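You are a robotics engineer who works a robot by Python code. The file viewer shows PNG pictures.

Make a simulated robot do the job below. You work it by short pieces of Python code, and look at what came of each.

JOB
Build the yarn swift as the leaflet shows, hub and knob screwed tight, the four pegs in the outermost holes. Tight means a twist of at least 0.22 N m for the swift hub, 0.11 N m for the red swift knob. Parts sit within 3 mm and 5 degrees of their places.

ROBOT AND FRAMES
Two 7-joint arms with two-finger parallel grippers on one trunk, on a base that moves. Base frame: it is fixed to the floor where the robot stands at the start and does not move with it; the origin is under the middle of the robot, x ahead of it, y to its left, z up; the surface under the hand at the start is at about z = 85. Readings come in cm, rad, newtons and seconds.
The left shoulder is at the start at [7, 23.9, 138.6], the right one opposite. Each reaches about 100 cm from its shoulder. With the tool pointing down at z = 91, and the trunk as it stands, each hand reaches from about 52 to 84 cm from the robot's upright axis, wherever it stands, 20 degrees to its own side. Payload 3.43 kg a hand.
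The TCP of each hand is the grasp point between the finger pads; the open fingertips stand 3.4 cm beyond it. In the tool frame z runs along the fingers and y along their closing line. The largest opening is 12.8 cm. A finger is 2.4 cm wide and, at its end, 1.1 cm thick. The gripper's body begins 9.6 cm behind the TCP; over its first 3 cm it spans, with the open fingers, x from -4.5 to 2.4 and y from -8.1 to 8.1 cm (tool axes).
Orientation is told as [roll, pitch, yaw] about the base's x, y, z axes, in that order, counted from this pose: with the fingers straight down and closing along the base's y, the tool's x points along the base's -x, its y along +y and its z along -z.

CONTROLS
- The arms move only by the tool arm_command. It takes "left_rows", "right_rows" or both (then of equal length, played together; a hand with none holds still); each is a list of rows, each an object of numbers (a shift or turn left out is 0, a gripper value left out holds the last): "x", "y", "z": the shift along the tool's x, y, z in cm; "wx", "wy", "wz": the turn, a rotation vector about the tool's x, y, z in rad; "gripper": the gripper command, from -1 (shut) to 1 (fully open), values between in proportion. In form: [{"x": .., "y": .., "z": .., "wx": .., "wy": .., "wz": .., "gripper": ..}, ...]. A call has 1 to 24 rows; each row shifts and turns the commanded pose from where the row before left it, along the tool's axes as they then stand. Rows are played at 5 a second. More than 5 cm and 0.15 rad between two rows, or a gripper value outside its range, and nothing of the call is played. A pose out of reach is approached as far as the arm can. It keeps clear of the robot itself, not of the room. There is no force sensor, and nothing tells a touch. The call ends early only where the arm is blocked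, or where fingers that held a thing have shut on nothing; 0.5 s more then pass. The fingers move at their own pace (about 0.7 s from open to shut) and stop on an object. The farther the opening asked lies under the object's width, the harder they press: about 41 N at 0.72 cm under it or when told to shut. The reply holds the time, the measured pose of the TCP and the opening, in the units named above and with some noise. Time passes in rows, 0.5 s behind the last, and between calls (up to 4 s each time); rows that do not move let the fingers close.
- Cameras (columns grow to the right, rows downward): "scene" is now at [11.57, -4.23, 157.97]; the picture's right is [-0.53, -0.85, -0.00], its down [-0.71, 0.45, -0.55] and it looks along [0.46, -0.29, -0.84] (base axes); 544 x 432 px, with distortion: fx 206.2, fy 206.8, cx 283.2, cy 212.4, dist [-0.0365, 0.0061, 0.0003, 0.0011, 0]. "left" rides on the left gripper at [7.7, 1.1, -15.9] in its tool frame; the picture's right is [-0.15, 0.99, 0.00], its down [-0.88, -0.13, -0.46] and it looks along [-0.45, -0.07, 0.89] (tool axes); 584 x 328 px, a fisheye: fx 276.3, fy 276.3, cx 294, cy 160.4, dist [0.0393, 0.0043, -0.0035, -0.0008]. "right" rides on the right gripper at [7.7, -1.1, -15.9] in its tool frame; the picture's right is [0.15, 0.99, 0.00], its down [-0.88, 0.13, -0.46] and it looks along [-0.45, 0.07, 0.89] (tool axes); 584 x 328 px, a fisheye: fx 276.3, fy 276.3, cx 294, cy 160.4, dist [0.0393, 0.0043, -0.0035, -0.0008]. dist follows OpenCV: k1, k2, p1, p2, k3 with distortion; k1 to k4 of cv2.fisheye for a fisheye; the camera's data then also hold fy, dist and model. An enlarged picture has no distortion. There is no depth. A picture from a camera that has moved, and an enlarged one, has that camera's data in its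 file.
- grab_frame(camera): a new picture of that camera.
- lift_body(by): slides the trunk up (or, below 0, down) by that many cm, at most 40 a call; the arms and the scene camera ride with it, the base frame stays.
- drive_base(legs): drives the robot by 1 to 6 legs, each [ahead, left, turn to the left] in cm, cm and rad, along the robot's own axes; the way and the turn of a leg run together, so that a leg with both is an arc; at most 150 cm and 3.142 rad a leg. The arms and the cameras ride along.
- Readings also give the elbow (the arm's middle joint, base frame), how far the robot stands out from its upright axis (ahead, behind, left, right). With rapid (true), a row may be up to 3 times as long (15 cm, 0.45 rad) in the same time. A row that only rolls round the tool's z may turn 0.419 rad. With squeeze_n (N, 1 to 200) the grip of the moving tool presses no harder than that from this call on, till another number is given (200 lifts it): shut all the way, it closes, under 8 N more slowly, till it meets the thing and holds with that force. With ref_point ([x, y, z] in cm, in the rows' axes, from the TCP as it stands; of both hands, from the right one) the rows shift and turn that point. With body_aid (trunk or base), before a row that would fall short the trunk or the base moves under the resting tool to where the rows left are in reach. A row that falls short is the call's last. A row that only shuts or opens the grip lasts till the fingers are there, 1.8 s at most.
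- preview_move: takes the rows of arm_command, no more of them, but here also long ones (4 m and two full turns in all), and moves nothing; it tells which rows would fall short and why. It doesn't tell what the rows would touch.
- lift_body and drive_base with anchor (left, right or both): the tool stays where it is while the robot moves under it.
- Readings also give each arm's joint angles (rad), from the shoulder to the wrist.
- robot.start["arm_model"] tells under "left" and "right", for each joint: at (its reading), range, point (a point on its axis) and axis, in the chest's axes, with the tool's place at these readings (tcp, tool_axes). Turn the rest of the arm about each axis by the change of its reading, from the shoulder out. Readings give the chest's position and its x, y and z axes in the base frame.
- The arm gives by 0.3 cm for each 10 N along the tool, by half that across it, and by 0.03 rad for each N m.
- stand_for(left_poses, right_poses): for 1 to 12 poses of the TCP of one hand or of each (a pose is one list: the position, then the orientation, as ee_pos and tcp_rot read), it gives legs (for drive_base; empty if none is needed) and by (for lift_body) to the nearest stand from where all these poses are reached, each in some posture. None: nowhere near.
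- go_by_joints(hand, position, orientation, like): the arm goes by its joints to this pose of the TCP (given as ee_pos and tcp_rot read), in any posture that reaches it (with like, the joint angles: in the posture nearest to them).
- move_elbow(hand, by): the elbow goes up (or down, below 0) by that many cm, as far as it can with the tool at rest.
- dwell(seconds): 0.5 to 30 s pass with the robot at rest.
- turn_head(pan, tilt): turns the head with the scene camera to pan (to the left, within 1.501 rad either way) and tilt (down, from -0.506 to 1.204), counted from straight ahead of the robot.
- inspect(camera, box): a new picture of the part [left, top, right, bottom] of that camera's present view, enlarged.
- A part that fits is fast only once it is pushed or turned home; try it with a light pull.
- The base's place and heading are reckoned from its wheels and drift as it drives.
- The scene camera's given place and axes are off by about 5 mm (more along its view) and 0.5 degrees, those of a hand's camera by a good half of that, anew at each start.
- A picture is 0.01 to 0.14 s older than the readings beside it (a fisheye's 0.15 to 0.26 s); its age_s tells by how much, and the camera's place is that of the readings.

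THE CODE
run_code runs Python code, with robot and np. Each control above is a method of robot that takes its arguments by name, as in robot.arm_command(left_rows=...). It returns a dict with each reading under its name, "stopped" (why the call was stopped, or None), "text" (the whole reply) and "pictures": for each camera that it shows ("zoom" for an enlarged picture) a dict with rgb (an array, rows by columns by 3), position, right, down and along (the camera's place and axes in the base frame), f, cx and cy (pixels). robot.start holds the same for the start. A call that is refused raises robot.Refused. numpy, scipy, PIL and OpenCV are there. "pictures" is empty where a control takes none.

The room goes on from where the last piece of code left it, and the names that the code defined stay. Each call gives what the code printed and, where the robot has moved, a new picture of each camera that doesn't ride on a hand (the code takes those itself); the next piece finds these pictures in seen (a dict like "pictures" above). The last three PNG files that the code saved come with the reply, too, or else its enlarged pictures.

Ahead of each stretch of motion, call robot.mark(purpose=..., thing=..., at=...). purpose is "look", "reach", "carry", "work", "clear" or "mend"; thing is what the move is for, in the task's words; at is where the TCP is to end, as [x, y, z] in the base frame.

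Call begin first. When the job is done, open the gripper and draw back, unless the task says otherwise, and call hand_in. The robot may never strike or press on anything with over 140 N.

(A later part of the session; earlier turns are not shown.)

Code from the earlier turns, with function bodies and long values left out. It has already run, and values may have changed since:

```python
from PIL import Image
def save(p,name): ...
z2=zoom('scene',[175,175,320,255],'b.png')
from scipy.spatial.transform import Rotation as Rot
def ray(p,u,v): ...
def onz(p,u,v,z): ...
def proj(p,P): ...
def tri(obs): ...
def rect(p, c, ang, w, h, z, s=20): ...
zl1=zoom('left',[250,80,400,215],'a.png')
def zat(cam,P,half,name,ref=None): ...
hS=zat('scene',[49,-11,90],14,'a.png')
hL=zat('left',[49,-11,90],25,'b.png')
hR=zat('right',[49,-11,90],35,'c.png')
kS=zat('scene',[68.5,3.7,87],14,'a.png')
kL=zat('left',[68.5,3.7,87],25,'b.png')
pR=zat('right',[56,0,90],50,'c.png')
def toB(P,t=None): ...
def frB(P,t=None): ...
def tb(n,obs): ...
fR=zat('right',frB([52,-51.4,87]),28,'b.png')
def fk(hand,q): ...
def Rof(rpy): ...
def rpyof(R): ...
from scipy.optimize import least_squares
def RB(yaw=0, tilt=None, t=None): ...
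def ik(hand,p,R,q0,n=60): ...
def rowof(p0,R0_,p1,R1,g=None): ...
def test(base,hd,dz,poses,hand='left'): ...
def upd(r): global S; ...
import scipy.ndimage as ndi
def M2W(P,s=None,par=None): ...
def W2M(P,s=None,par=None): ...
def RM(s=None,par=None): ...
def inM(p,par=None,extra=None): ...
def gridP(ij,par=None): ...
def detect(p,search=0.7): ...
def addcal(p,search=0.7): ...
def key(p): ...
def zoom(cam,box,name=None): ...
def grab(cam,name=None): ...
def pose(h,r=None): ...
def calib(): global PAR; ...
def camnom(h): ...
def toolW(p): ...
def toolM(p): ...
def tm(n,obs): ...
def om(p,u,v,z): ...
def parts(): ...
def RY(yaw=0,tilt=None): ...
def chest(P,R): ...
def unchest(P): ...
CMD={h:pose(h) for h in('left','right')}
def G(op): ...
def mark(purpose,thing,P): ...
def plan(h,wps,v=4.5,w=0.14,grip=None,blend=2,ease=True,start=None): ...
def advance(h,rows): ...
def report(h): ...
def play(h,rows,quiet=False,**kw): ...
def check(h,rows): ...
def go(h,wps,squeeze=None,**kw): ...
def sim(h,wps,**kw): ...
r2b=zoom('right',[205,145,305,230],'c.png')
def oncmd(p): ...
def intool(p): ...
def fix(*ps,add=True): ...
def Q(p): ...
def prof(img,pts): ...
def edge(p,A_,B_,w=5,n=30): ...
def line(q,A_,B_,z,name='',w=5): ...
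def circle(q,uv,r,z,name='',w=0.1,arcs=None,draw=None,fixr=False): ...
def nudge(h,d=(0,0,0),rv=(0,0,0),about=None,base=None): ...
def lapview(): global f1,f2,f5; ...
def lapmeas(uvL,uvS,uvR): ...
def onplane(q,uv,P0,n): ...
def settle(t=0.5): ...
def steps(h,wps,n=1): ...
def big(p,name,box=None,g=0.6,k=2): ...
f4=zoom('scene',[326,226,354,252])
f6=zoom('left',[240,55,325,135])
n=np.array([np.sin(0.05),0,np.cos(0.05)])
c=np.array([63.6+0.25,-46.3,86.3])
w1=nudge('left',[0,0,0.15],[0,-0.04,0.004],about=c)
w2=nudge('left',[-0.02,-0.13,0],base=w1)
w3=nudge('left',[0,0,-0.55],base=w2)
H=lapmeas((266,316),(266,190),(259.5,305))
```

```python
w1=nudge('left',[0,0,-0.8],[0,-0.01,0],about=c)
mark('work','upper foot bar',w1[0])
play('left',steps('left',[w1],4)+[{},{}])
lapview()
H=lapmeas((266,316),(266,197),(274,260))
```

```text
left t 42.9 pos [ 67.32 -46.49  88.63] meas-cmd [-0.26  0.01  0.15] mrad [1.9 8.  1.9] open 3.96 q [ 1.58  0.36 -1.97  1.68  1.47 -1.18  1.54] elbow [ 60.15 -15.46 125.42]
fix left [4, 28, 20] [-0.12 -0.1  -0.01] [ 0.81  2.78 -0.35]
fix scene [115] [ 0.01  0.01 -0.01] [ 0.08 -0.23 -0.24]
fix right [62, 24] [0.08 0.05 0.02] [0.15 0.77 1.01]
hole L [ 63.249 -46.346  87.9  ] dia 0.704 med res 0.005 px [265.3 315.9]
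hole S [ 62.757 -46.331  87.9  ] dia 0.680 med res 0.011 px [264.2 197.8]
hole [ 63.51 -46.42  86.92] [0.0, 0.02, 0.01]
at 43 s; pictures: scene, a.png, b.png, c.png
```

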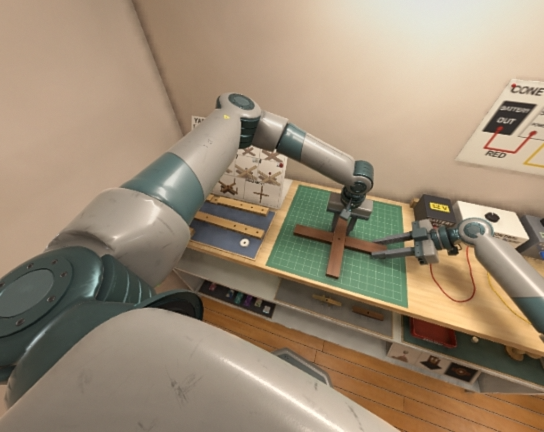

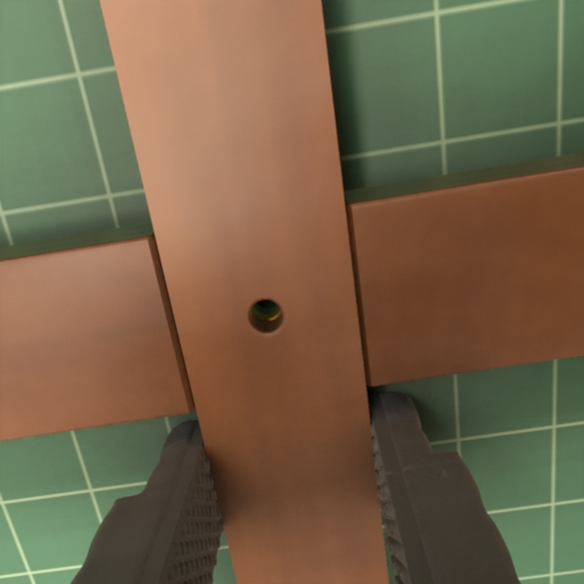

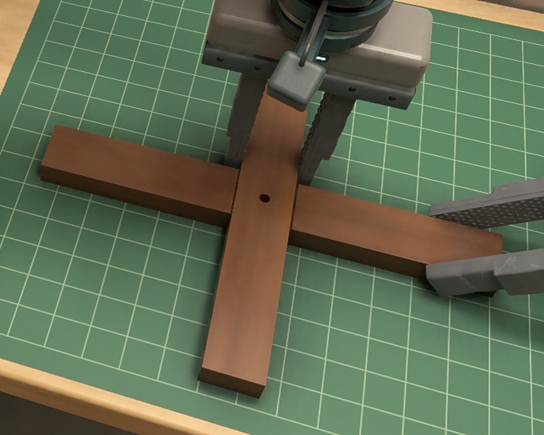

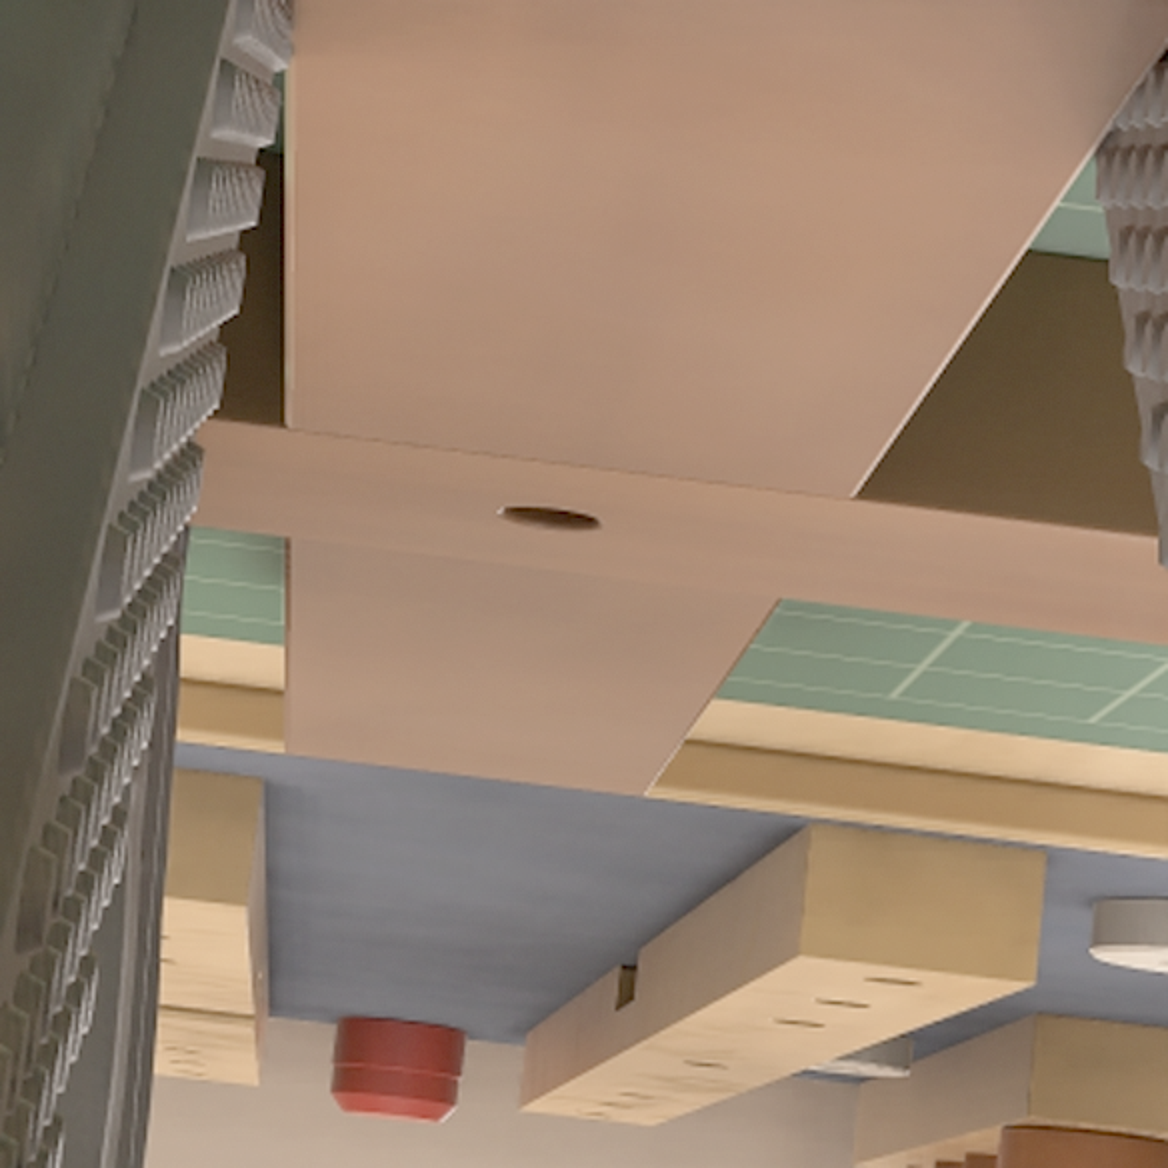

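```python
CMD['left']=(CMD['left'][0]+[-0.15,0,-0.04],CMD['left'][1])
mark('clear','upper foot bar',CMD['left'][0]+[0,0,6])
play('left',[{'gripper':G(6.0)}],quiet=True)
mark('reach','swift hub',[49.4,6.65,91.6])
p=CMD['left'][0]
go('left',[(p+[0,0,6],None),([60,-30,101],RY(0)),([49.4,4,101.5],RY(0)),([49.4,6.65,99.3],RY(0))],v=4)
settle()
h1=zoom('left',[250,90,340,180],'a.png'); h2=zoom('scene',[160,195,215,250],'b.png'); grab('left','c.png')
```

```text
left t 48.1 pos [49.39  6.67 99.08] meas-cmd [-0.01  0.02 -0.22] mrad [1.  3.  2.8] open 5.97 q [ 1.98  1.81 -2.    2.2   1.48 -1.61  0.59] elbow [ 19.52  22.76 122.2 ]
at 49 s; pictures: scene, a.png, b.png, c.png
```

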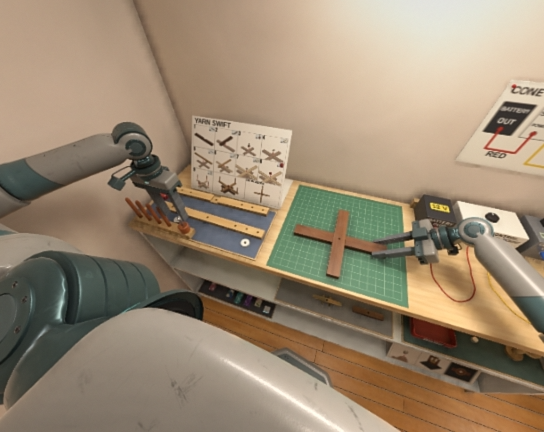

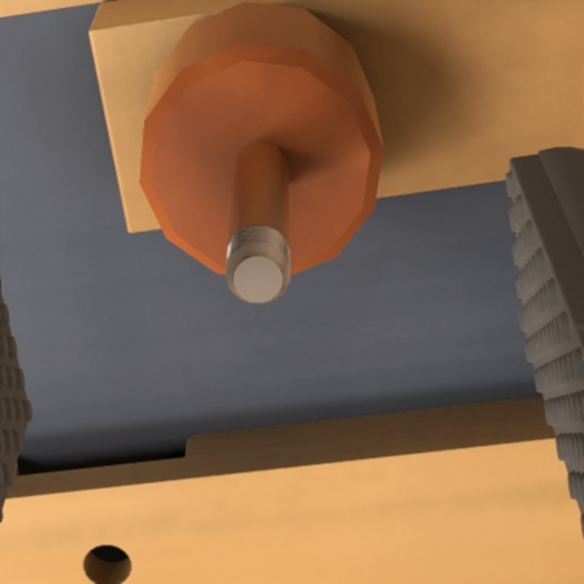

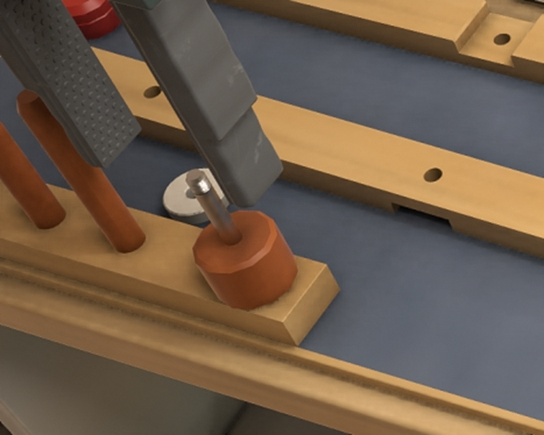

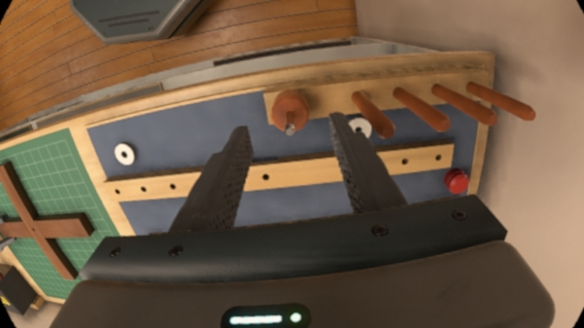

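```python
fix(zoom('left',[10,130,110,280]))
q=Q(h1)
def toolQ(p):
    q=Q(p); t=intool(p); A_=np.stack([q['right'],q['down'],q['along']],1); B_=np.stack([t['right'],t['down'],t['along']],1)
    R=A_@B_.T; return q['position']-R@t['position'],R
print(toolQ(h1)[0],toolM(h1)[0],pose('left')[0],CMD['left'][0])
_,u=circle(q,(259,279),0.3,95.14,'tip',w=0.05)
tm('tip',[(h1,*u),(h2,195,177),(hS,246,124),(hL,281,383),(hR,382,399),(r2b,447,411)])
V=np.array([onz(q,*u,90.5) for u in[(144,121),(178,71),(238,44),(305,50),(359,91),(383,148),(376,207),(342,254),(166,236),(139,183)]])
s=least_squares(lambda x:np.linalg.norm(V[:,:2]-x[:2],axis=1)-x[2],[49.4,6.6,1.8]); print(s.x,np.degrees(np.arctan2(*(V[:,:2]-s.x[:2]).T[::-1]))%30)
g1=zoom('left',[340,65,460,165],'a.png'); g2=zoom('left',[425,55,545,205],'b.png'); g3=zoom('scene',[130,180,190,240],'c.png')
```

```text
fix left [77] [ 0.1  -0.17 -0.01] [-1.12  1.07 -0.8 ]
[49.32  6.73 99.29] [49.43  6.59 99.35] [49.48  6.51 99.25] [49.4   6.65 99.3 ]
tip [49.465  6.656 95.14 ] dia 0.605 med res 0.003 px [257.5 279.6]
tip [49.43  6.63 95.1 ] [0.05, 0.15, 0.09, 0.05, 0.14, 0.02]
[49.48  6.66  1.8 ] [ 0.01  1.7   1.62  1.04 29.59  0.01  1.13  3.01 28.94 29.95]
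at 49 s; pictures: a.png, b.png, c.png
```

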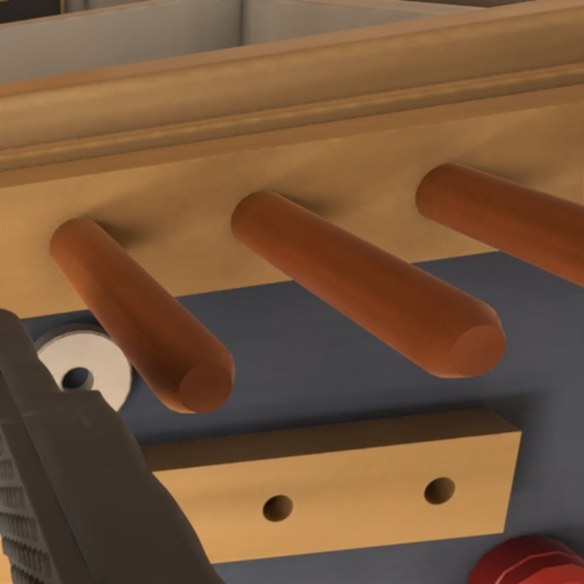

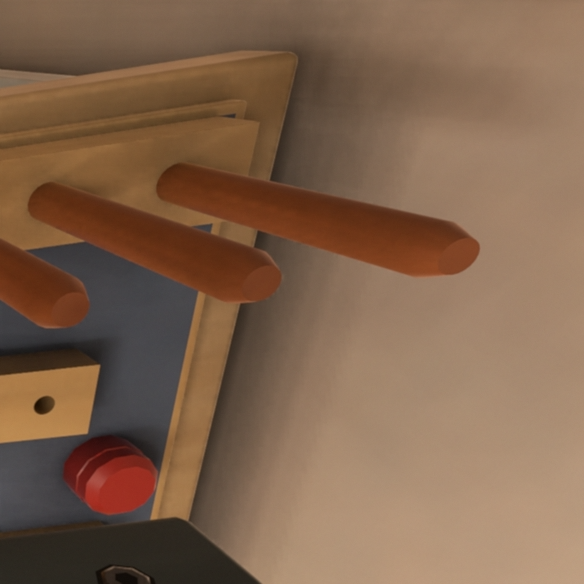

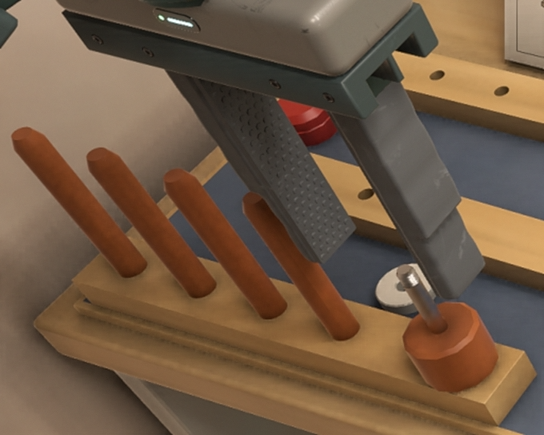

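```python
PEG=[tm('peg1',[(g1,205,389),(z2,175,260),(zl1,291,249),(pR,329,283)]),tm('peg2',[(g1,478,350),(g3,176,175),(zl1,398,269),(pR,393,320)]),tm('peg3',[(g2,262,283),(g3,98,154),(pR,457,355)]),tm('peg4',[(g2,458,256),(g3,22,134),(pR,515,390)])]
KN=tm('knob',[(g2,125,491),(kS,274,217),(kL,294,304),(r2b,271,310)])
hp=np.array([49.54,6.59,91.6]); Rh=RY(0.27)
mark('reach','swift hub',hp)
rows,_=plan('left',[(hp+[0,0,3.5],Rh),(hp,Rh)],v=2,grip=G(5.0))
play('left',rows+[{},{'gripper':-1},{}],squeeze_n=14)
h3=zoom('left',[240,120,350,225],'a.png')
```

```text
peg1 [49.3  13.55 97.97] [0.07, 0.09, 0.03, 0.02]
peg2 [49.37 17.99 97.89] [0.04, 0.19, 0.05, 0.11]
peg3 [49.25 22.16 98.14] [0.08, 0.16, 0.08]
peg4 [49.26 26.59 98.15] [0.02, 0.14, 0.12]
knob [62.48 27.13 87.88] [0.1, 0.12, 0.06, 0.02]
left t 51.7 pos [49.63  6.71 91.56] meas-cmd [ 0.09  0.12 -0.04] mrad [-0.6  6.  -1.2] open 3.44 q [ 1.92  1.78 -2.18  2.15  1.36 -1.39  0.87] elbow [ 20.5   22.43 122.23]
at 52 s; pictures: scene, a.png
```

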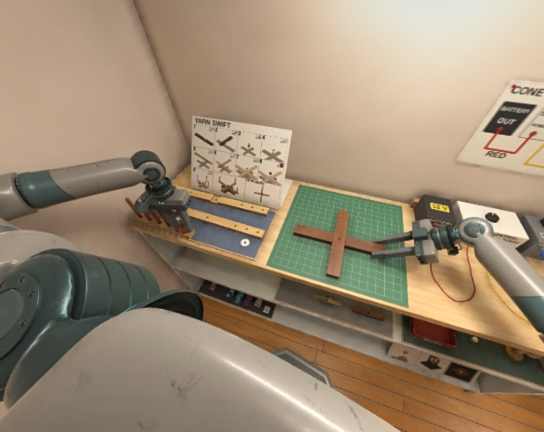

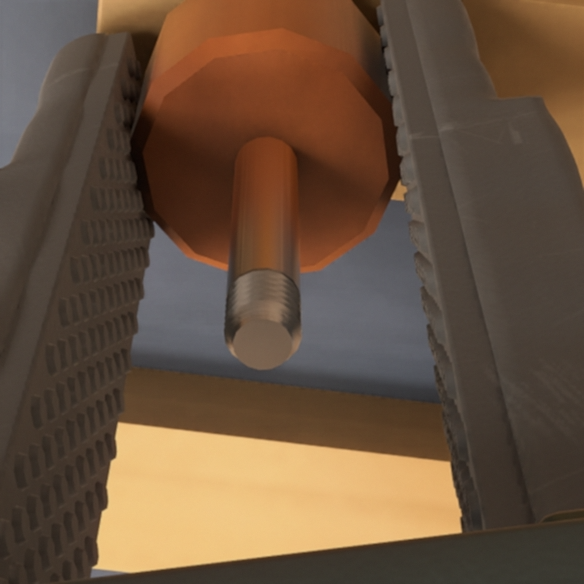

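```python
tgt=np.array([63.55,-46.42,93.7]); Rh2=RY(0.5)
mark('carry','swift hub',tgt-[0,0,2])
go('left',[(hp+[0,0,4],Rh),(hp+[0.5,-4,6],Rh),(tgt+[-1,4,3.5],Rh2),(tgt+[0,0,2],Rh2),(tgt,Rh2)],v=3,blend=1.5)
settle()
def views(P,hs=15,hl=45,hr=32,fixr=True):
    global vL,vS,vR
    gl,gs,gr=grab('left'),grab('scene'),grab('right')
    def zz(g,half,name):
        u,v=proj(inM(g),P)[0]; H_,W_=g['rgb'].shape[:2]; hv=half if g['cam']!='scene' else half*0.79
        u=min(max(u,half),W_-half); v=min(max(v,hv),H_-hv)
        return zoom(g['cam'],[u-half,v-hv,u+half,v+hv],name)
    for f in (lambda:fix(zoom('left',[370,20,560,200]),zoom('left',[40,40,230,230]),zoom('left',[210,0,380,130]),add=False),lambda:fix(zoom('scene',[280,185,410,305]),add=False),lambda:fix(zoom('right',[70,40,260,220]),zoom('right',[330,60,520,240]),add=False)):
        try: f()
        except Exception as e: print('nofix',e)
    vL,vS,vR=zz(gl,hl,'a.png'),zz(gs,hs,'b.png'),zz(gr,hr,'c.png')
views([63.5,-46.4,89.5],hs=18,hl=55)
```

```text
left t 57.6 pos [ 63.52 -46.4   93.46] meas-cmd [-0.03  0.02 -0.24] mrad [-3.2  1.7 -4.2] open 3.45 q [ 1.67  0.38 -1.96  1.8   1.58 -1.21  2.08] elbow [ 59.65 -14.77 129.23]
fix left [26, 41, 10] [ 0.1 -0.  -0.1] [-0.64 -0.52 -1.27]
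fix scene [130] [0.   0.01 0.01] [-0.09 -0.05 -0.31]
fix right [50, 25] [ 0.03 -0.06 -0.06] [1.82 0.63 2.07]
at 58 s; pictures: scene, a.png, b.png, c.png
```

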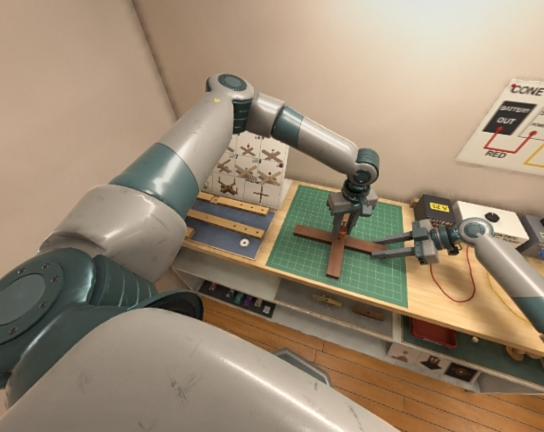

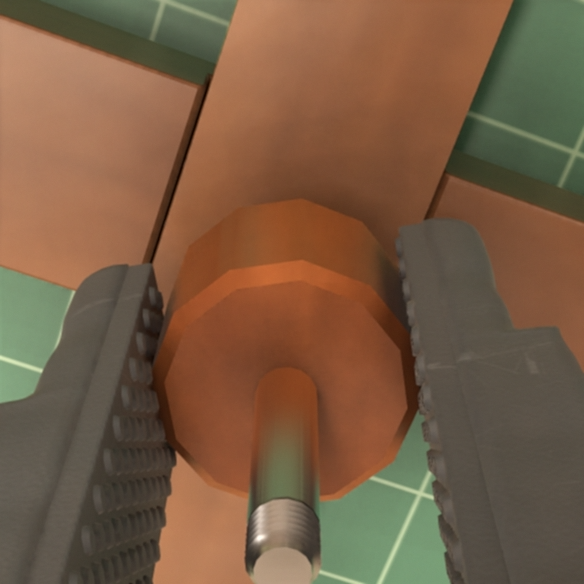

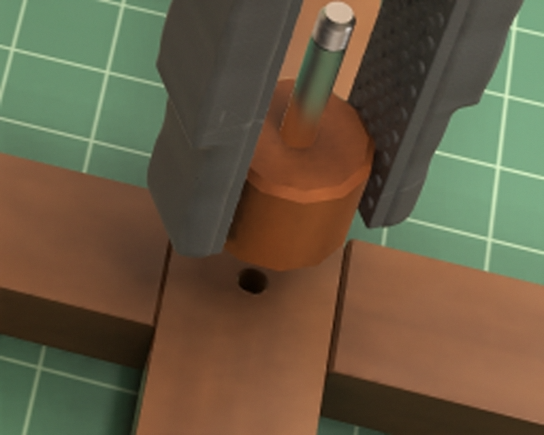

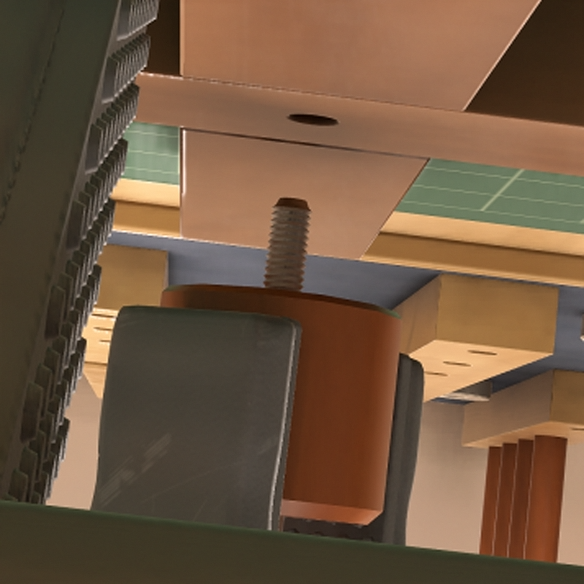

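```python
h4=zoom('left',[240,120,350,225])
with np.printoptions(precision=3):
    _,uS=circle(Q(vS),(253,281),0.35,86.9,'hole S',w=0.06)
    HO=tm('hole',[(vS,*uS),(vR,313,119.5)])
    _,u1=circle(Q(h4),(262,344),0.3,97.1,'tip L',w=0.04)
    TI=tm('tip',[(h4,*u1),(vS,338.5,13)])
    q=Q(vL)
    for z in (TI[2]-4.5,):
        V=np.array([onz(q,*u,z) for u in[(189,319),(241,284),(304,280),(361,307),(400,357),(406,418),(166,378),(177,437)]])
        s=least_squares(lambda x:np.linalg.norm(V[:,:2]-x[:2],axis=1)-x[2],[63.5,-46.4,1.6]); print('top',z,s.x)
    print('stud tip',onplane(Q(vR),(292.5,200),TI,np.array([0,1,0])),onplane(Q(vR),(291,213),TI,np.array([0,1,0])),'root',onplane(Q(vR),(283,283),TI,np.array([0,1,0])))
    print('axle root S',onplane(Q(vS),(299.5,137),TI,np.array([1,0,0])))
    line(q,(240,5),(158,240),86.9,'upper R'); line(q,(511,5),(430,205),86.9,'upper L'); line(q,(5,17),(190,82),86.9,'lower near');line(q,(5,268),(70,290),86.9,'lower far')
    t,R=toolQ(h4); print('tool',t,Rot.from_matrix(R@CMD['left'][1].T).as_rotvec(),'tip in tool',R.T@(TI-t))
```

```text
hole S [ 63.469 -46.492  86.9  ] dia 0.713 med res 0.011 px [252.3 280.5]
hole [ 63.48  -46.49   86.907] [0.01, 0.01]
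tip L [ 63.598 -46.315  97.1  ] dia 0.603 med res 0.002 px [261.9 344.7]
tip [ 63.606 -46.33   97.02 ] [0.04, 0.04]
top 92.5203894912149 [ 63.669 -46.316   1.6  ]
stud tip [ 63.645 -46.33   88.119] [ 63.644 -46.33   88.313] root [ 63.639 -46.33   89.347]
axle root S [ 63.606 -46.445  92.511]
upper R [ 60.127 -48.46   86.9  ] [ 64.166 -48.448  86.9  ] ang 0.0029
upper L [ 58.696 -44.468  86.9  ] [ 62.064 -44.454  86.9  ] ang 0.0040
lower near [ 61.531 -51.762  86.9  ] [ 61.564 -48.765  86.9  ] ang -0.0108
lower far [ 65.51  -50.739  86.9  ] [ 65.499 -49.606  86.9  ] ang 0.0100
tool [ 63.519 -46.363  93.653] [-0.003 -0.    -0.003] tip in tool [-0.089 -0.02  -3.367]
at 58 s; pictures: 227_zoom.png
```

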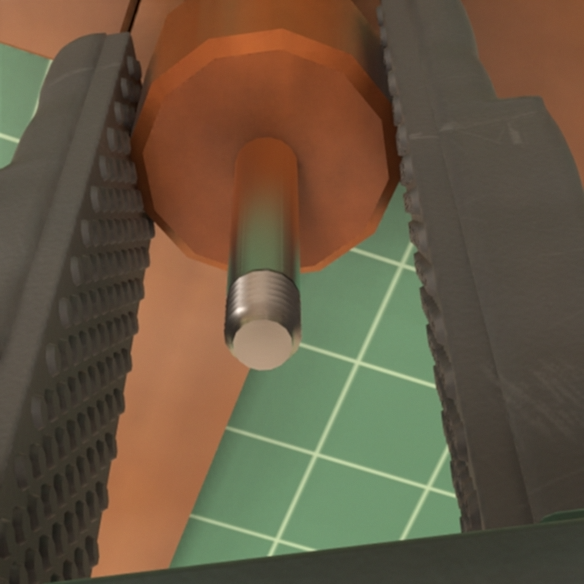

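```python
w1=nudge('left',[-0.15,-0.13,-0.95])
mark('carry','swift hub',w1[0]-[0,0,1.4])
play('left',steps('left',[w1],3)+[{},{}])
views([63.5,-46.4,88.5],hs=18,hl=55)
h4=zoom('left',[240,120,350,225])
def hubtop(z):
    q=Q(h4); _,u1=circle(q,(262,344),0.3,z+4.5,'tip L',w=0.04)
    V=np.array([onz(q,*u,z) for u in[(166,94),(218,57),(283,54),(340,79),(380,130),(387,191),(143,153),(155,213)]])
    s=least_squares(lambda x:np.linalg.norm(V[:,:2]-x[:2],axis=1)-x[2],[63.5,-46.4,1.6]); print('top',z,s.x)
print(toolQ(h4)[0])
```

```text
left t 59.1 pos [ 63.4  -46.51  92.64] meas-cmd [ 0.    0.04 -0.11] mrad [-3.2  1.7 -4.2] open 3.45 q [ 1.67  0.37 -1.97  1.8   1.57 -1.19  2.09] elbow [ 60.21 -15.05 128.63]
fix left [25, 40, 10] [-0.13  0.09 -0.21] [ 0.77 -0.28 -2.02]
fix scene [126] [-0.    0.01  0.02] [-0.12 -0.04 -0.32]
fix right [49, 25] [ 0.03 -0.06 -0.05] [1.89 0.71 2.05]
[ 63.41 -46.41  92.76]
at 59 s; pictures: scene, a.png, b.png, c.png
```

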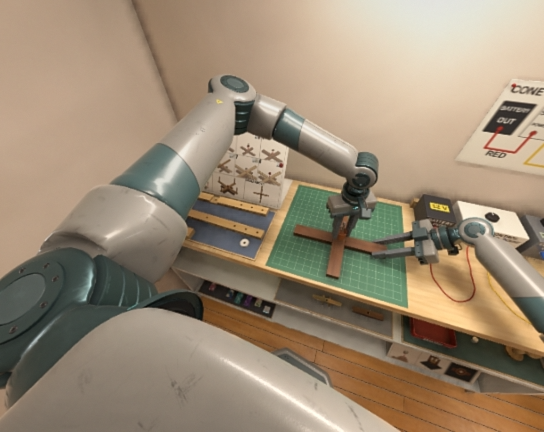

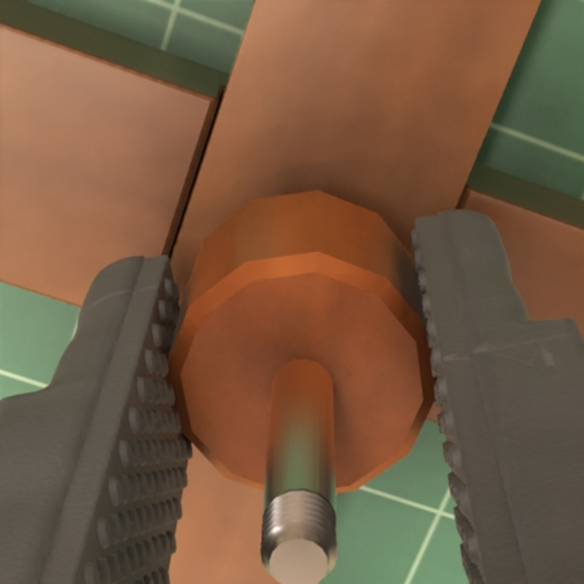

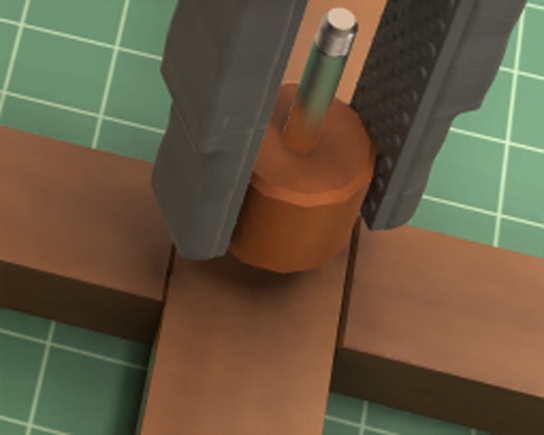

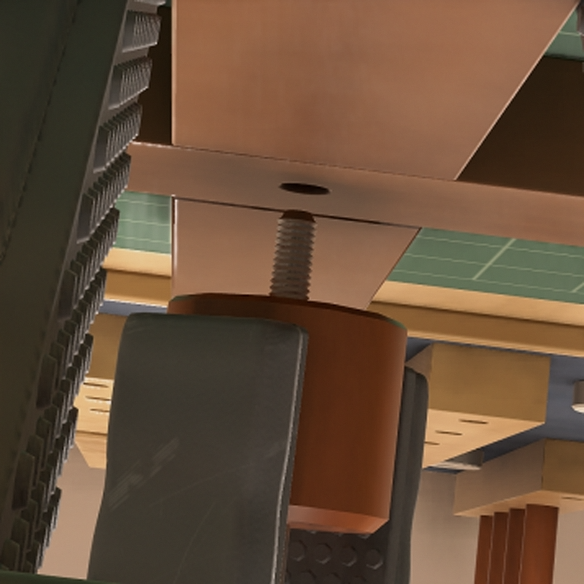

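```python
w1=nudge('left',[-0.04,-0.07,-0.15]); w2=nudge('left',[0,0,-1.35],base=w1)
mark('carry','swift hub',w2[0])
play('left',steps('left',[w1,w2],[2,5])+[{},{}])
views([63.5,-46.4,88.0],hs=18,hl=55)
t,R=toolQ(vL); print(t,t-CMD['left'][0],1000*Rot.from_matrix(R@CMD['left'][1].T).as_rotvec())
```

```text
left t 61.0 pos [ 63.36 -46.57  91.29] meas-cmd [0.   0.05 0.04] mrad [-3.2  1.7 -5.2] open 3.45 q [ 1.65  0.37 -1.98  1.79  1.55 -1.18  2.09] elbow [ 60.07 -15.27 128.24]
fix left [24, 36, 8] [-0.01  0.03 -0.12] [ 0.74  0.53 -0.85]
fix scene [126] [0.01 0.01 0.01] [-0.05 -0.02 -0.28]
fix right [64, 24] [-0.1  -0.02  0.04] [0.66 0.33 0.93]
[ 63.35 -46.52  91.32] [-0.01  0.1   0.07] [-1.74 -0.64 -3.02]
at 61 s; pictures: scene, a.png, b.png, c.png
```

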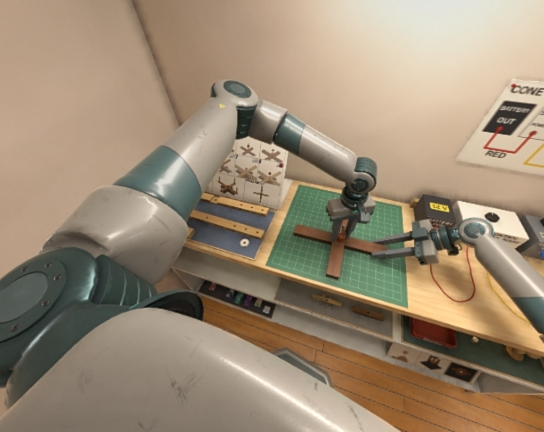

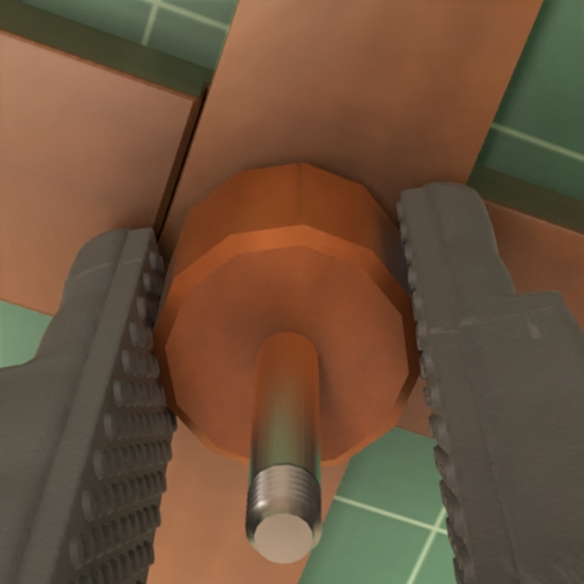

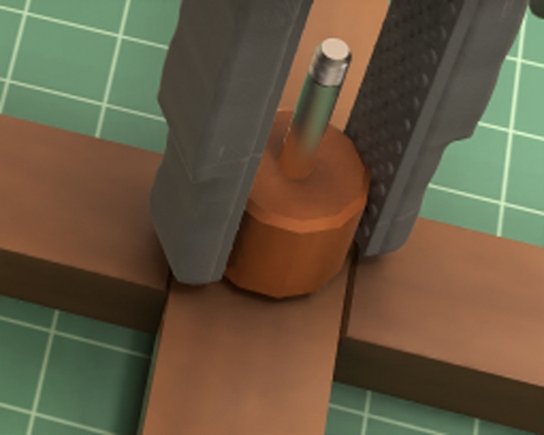

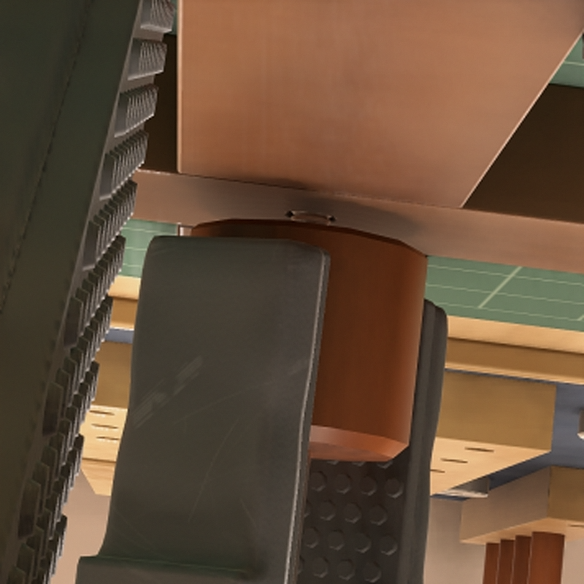

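```python
def roll(h,ang,feed,ref=(0,0,0),step=0.35,**kw):
    n=int(np.ceil(abs(ang)/step))+1; wt=np.ones(n); wt[0]=wt[-1]=0.5; wt/=wt.sum()
    rows=[{'wz':float(ang*w),'z':float(feed*w)} for w in wt]
    ref=np.array(ref,float)
    if np.any(ref): kw['ref_point']=[float(x) for x in ref]
    r=upd(robot.arm_command(**{h+'_rows':rows},**kw))
    p,R=CMD[h]; R2=R@Rot.from_rotvec([0,0,ang]).as_matrix(); CMD[h]=(p+R@ref-R2@ref+R[:,2]*feed,R2)
    if r['stopped']: print(r['text'])
    report(h)
def hubview():
    s=zoom('scene',[326,214,358,248],'b.png'); r=zoom('right',[255,165,320,215],'c.png'); l=zoom('left',[225,95,360,225],'a.png')
    fix(zoom('left',[370,20,560,200]),zoom('left',[40,40,230,230]),zoom('left',[210,0,380,130]),add=False); fix(zoom('scene',[280,185,410,305]),add=False)
    t,R=toolQ(l); print('tool',t,t-CMD['left'][0],1000*Rot.from_matrix(R@CMD['left'][1].T).as_rotvec())
    return l,s,r
hv0=hubview()
mark('work','swift hub',CMD['left'][0]-[0,0,0.2])
play('left',[{'z':0.1}],quiet=True)
try: roll('left',4.85,0.1,ref=(-0.11,-0.02,0))
except robot.Refused as e: print('refused',e)
hv1=hubview()
```

```text
fix left [24, 36, 8] [-0.01  0.03 -0.12] [ 0.73  0.54 -0.85]
fix scene [127] [0.01 0.01 0.01] [-0.05 -0.02 -0.27]
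tool [ 63.35 -46.52  91.32] [-0.01  0.1   0.07] [-1.74 -0.65 -3.02]
left t 65.1 pos [ 63.45 -46.66  91.09] meas-cmd [-0.04  0.04  0.04] mrad [-1.9 -0.7  0.6] open 3.45 q [ 1.65  0.36 -1.99  1.79  1.55 -1.17 -2.75] elbow [ 60.44 -15.46 128.3 ]
fix left [21, 56, 8] [-0.06  0.07  0.  ] [ -0.47   4.26 -10.8 ]
fix scene [134] [0.01 0.01 0.02] [-0.07 -0.04 -0.28]
tool [ 63.5  -46.59  91.21] [0.02 0.1  0.16] [ 0.27 -2.58 13.83]
at 65 s; pictures: scene, b.png, c.png, a.png
```

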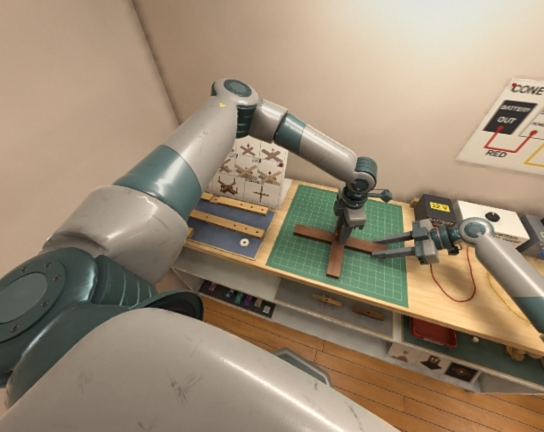

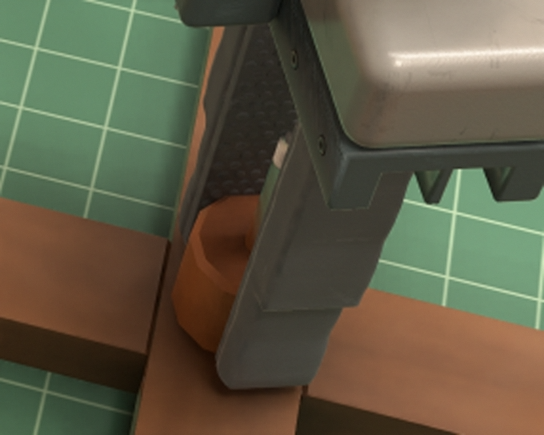

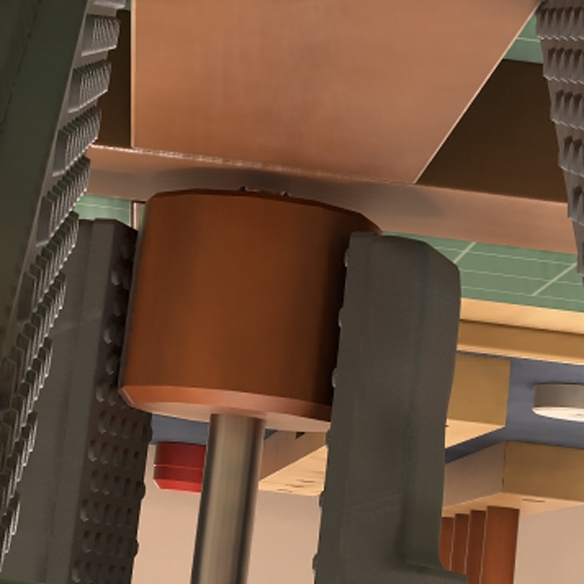

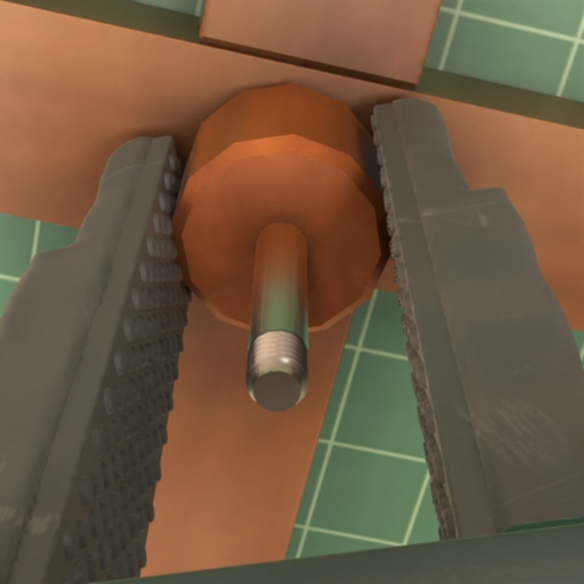

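```python
def gap(r,show=True):
    # drum's near lower edge and near upper edge against the foot's top edge, in the right camera (fixed to the foot)
    g=r['rgb'].astype(float); out=[]
    v=np.arange(140,440,0.25); 
    for u0 in(235,262,290):
        pts=np.stack([u0-0.115*(v-190),v],1); pr=prof(g,pts); d=np.linalg.norm(ndi.gaussian_filter1d(pr,4,axis=0,order=1),axis=1)
        pk=[float(v[i]) for i in range(1,len(v)-1) if d[i]>d[i-1] and d[i]>=d[i+1] and d[i]>1.6]; print(u0,pk)
gap(hv0[2]); gap(hv1[2]); print(hv1[2]['f'])
for hv in(hv0,hv1): circle(intool(hv[0]),(278,390),0.3,-3.4,'tip in tool',w=0.04)
Image.fromarray(np.hstack([hv0[2]['rgb'],hv1[2]['rgb']])).save('a.png')
```

```text
235 [153.75, 163.5, 195.5, 214.0]
262 [189.0, 191.75, 197.75]
290 [173.0, 175.5, 192.5, 195.5, 202.0, 207.25, 400.5, 416.75, 425.0]
235 [159.75, 162.25, 165.75, 189.75, 195.75, 388.75, 419.0, 421.75, 425.75, 436.25]
262 [170.5, 189.75, 197.75, 391.25, 407.25, 414.0]
290 [168.25, 172.5, 192.5, 195.75, 202.25, 395.25, 418.75, 428.0]
2178.6
tip in tool [-0.121 -0.014 -3.4  ] dia 0.604 med res 0.002 px [278.2 389.3]
tip in tool [-0.141 -0.039 -3.4  ] dia 0.599 med res 0.003 px [276.5 390.8]
at 65 s; pictures: a.png
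```

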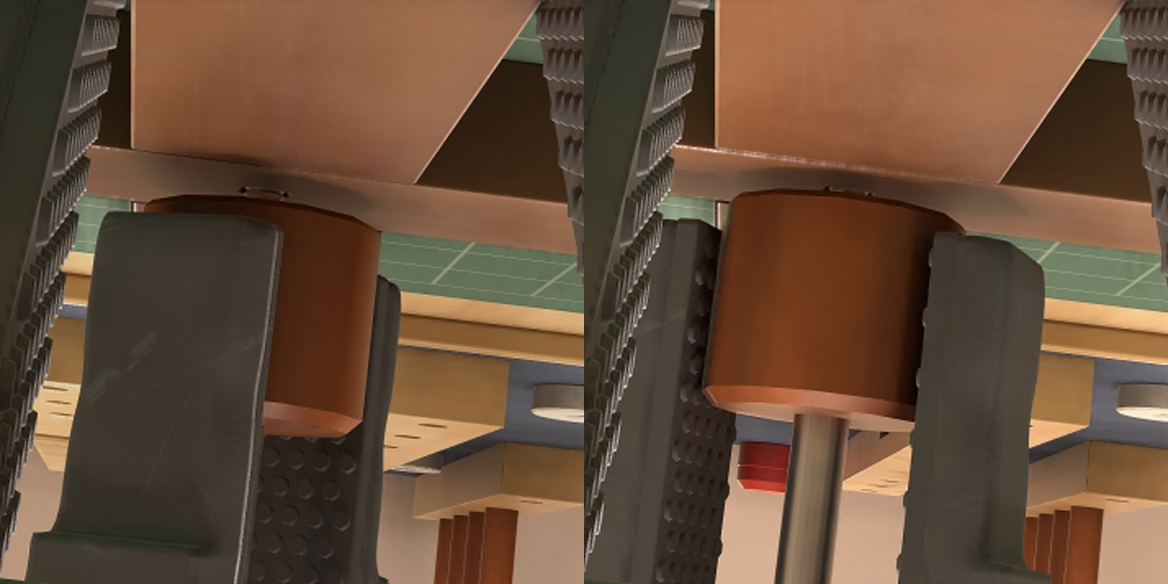

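```python
mark('work','swift hub',CMD['left'][0]-[0,0,0.2])
play('left',[{'gripper':G(4.6)},{'x':-0.12,'y':-0.02,'z':-0.08}],quiet=True)
roll('left',-5.236,0,step=0.41)
play('left',[{'gripper':-1}],quiet=True,squeeze_n=14)
roll('left',5.35,0.106)
play('left',[{'gripper':G(4.6)}],quiet=True)
roll('left',-5.76,0,step=0.41)
play('left',[{'gripper':-1}],quiet=True,squeeze_n=14)
hv2=hubview(); gap(hv2[2])
```

```text
left t 69.7 pos [ 63.52 -46.7   91.1 ] meas-cmd [ 0.05 -0.12 -0.03] mrad [-1.5  1.3 -0.2] open 4.63 q [ 1.59  0.38 -1.93  1.78  1.51 -1.22  2.48] elbow [ 60.37 -14.67 126.49]
left t 75.1 pos [ 63.4  -46.43  90.89] meas-cmd [-0.06  0.15 -0.13] mrad [-3.4  1.2 -0.4] open 3.4 q [ 1.64  0.36 -2.    1.78  1.55 -1.16 -2.87] elbow [ 60.5  -15.31 127.94]
left t 79.6 pos [ 63.37 -46.4   90.86] meas-cmd [-0.09  0.18 -0.16] mrad [ 2.9 -0.8 -4.2] open 4.59 q [ 1.59  0.38 -1.93  1.78  1.51 -1.22  2.89] elbow [ 60.58 -14.86 126.35]
fix left [18, 52, 6] [-0.03  0.02  0.03] [ 1.78  1.33 -1.7 ]
fix scene [138] [-0.01  0.01  0.02] [-0.1   0.15 -0.31]
tool [ 63.45 -46.51  90.87] [-0.02  0.06 -0.16] [ 3.48 -1.33 -2.9 ]
235 [159.75, 166.25, 184.0, 189.25, 382.25, 398.5, 406.75, 415.25]
262 [163.75, 169.0, 186.0, 191.5, 384.75, 400.5, 408.0]
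290 [166.5, 173.0, 189.75, 195.75, 388.5, 412.75]
at 81 s; pictures: scene, b.png, c.png, a.png
```

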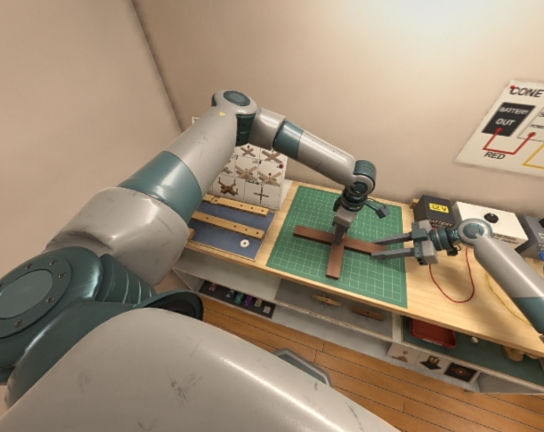

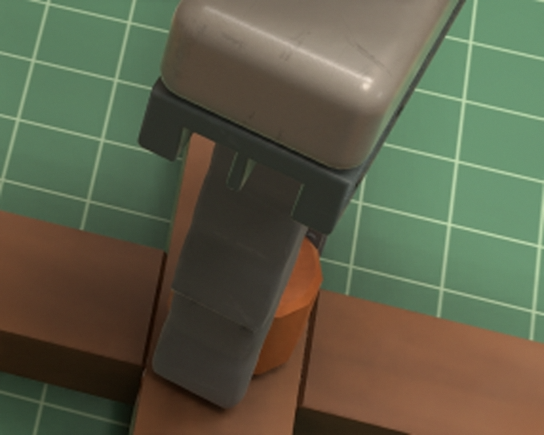

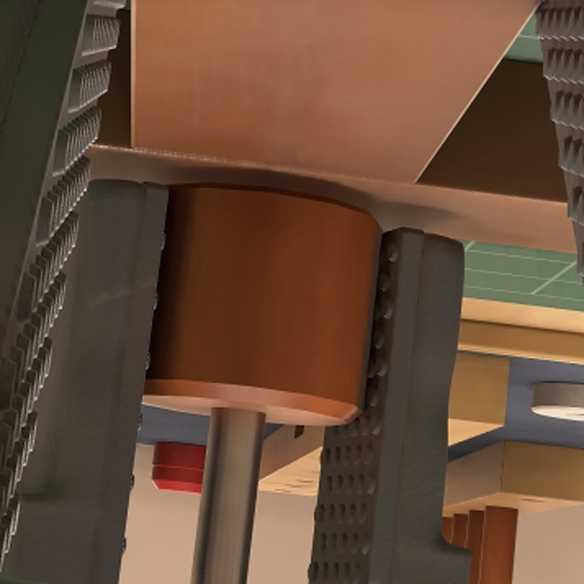

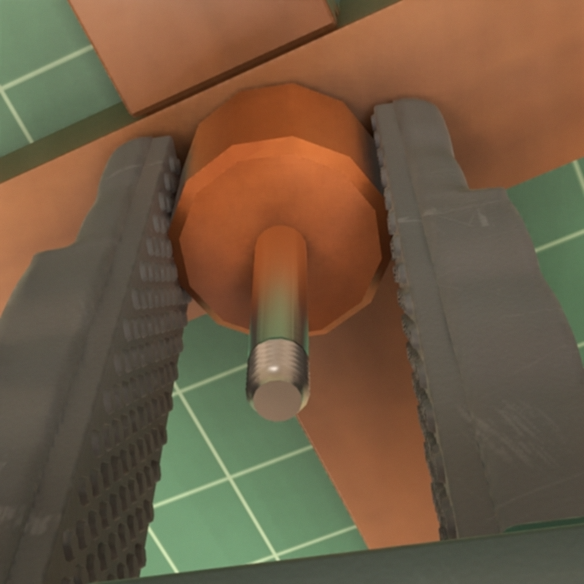

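```python
mark('work','swift hub',CMD['left'][0]-[0,0,0.1])
roll('left',5.76,0.09,step=0.38)
l=zoom('left',[225,95,360,225]); r=zoom('right',[255,165,320,215],'c.png'); gap(r)
Image.fromarray(np.hstack([hv2[0]['rgb'],l['rgb']])).save('a.png')
```

```text
left t 85.0 pos [ 63.4  -46.5   90.67] meas-cmd [-0.06  0.07 -0.26] mrad [-3.4  1.2 -0.4] open 3.41 q [ 1.64  0.36 -2.    1.78  1.54 -1.16 -2.87] elbow [ 60.38 -15.29 127.89]
235 [160.0, 165.75, 183.0, 375.75, 391.75, 401.0, 406.0, 409.5]
262 [163.5, 168.75, 184.75, 377.75, 394.0, 401.5]
290 [166.5, 172.0, 189.25, 381.75, 400.0, 406.5, 409.75]
at 85 s; pictures: scene, c.png, a.png
```

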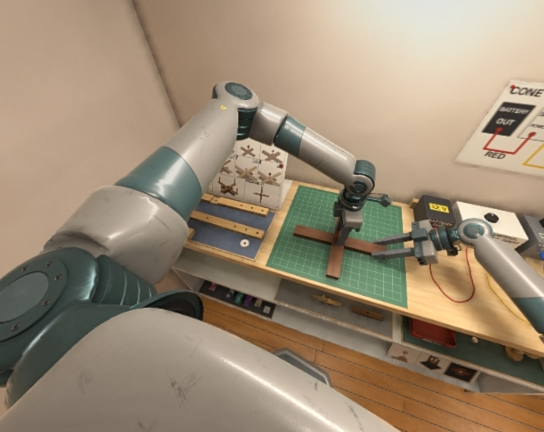

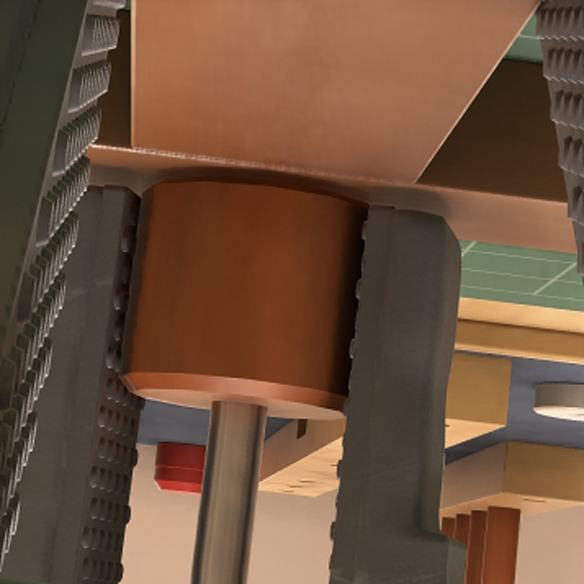

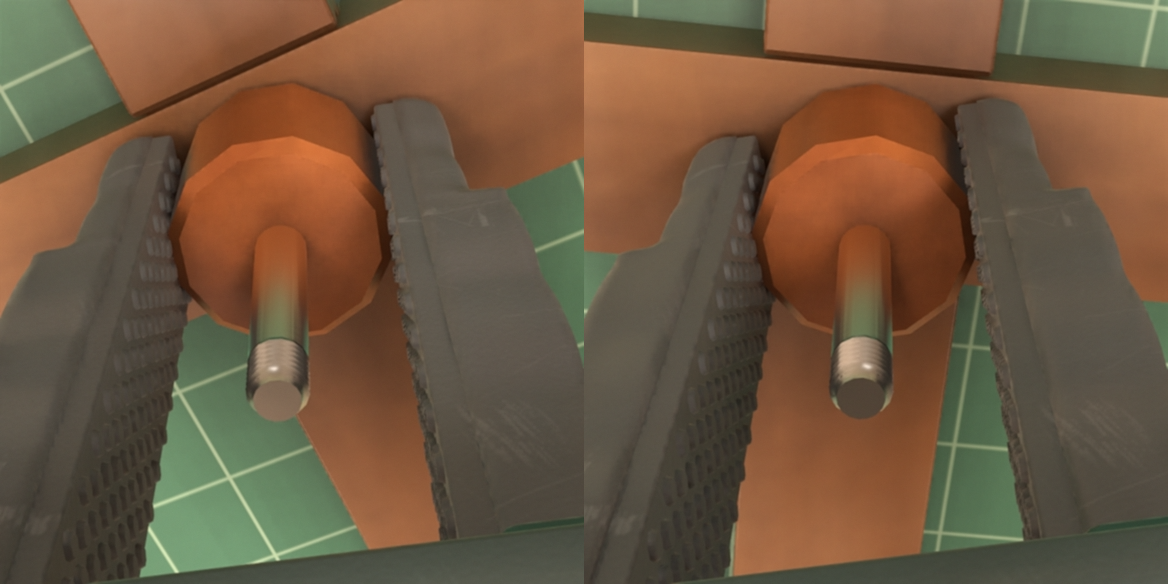

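```python
mark('work','swift hub',CMD['left'][0])
play('left',[{'gripper':G(4.6)},{'z':-0.15}],quiet=True)
roll('left',-5.76,0,step=0.41)
play('left',[{'gripper':-1},{}],quiet=True,squeeze_n=14)
l0=zoom('left',[225,95,360,225]); report('right')
roll('left',4.4,0.07,step=0.33)
l=zoom('left',[225,95,360,225]); r=zoom('right',[255,165,320,215],'c.png'); gap(r); report('right')
Image.fromarray(np.hstack([l0['rgb'],l['rgb']])).save('a.png')
```

```text
left t 89.8 pos [ 63.54 -46.53  90.8 ] meas-cmd [ 0.07  0.05 -0.28] mrad [-0.1  3.2 -5.2] open 4.62 q [ 1.59  0.38 -1.93  1.78  1.51 -1.22  2.88] elbow [ 60.52 -14.8  126.16]
right t 91.4 pos [ 63.52 -61.02  88.23] meas-cmd [ 0.02 -0.07 -0.12] mrad [-0.   3.3  3.8] open 3.94 q [ 0.85  0.61 -1.02  1.54  1.75 -1.2  -1.13] elbow [ 33.22 -94.04 103.99]
left t 95.0 pos [ 63.41 -46.55  90.59] meas-cmd [-0.06  0.03 -0.42] mrad [-1.  -0.  -5.4] open 3.39 q [ 1.64  0.36 -2.    1.78  1.54 -1.16 -1.51] elbow [ 60.3  -15.58 127.81]
235 [152.25, 171.5, 177.75]
262 [155.5, 174.5, 181.0]
290 [158.5, 177.75, 184.0]
right t 95.0 pos [ 63.53 -60.96  88.19] meas-cmd [ 0.03 -0.01 -0.16] mrad [-0.   3.3  3.8] open 3.94 q [ 0.85  0.61 -1.01  1.55  1.75 -1.2  -1.13] elbow [ 33.42 -94.42 103.93]
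at 95 s; pictures: scene, c.png, a.png
```

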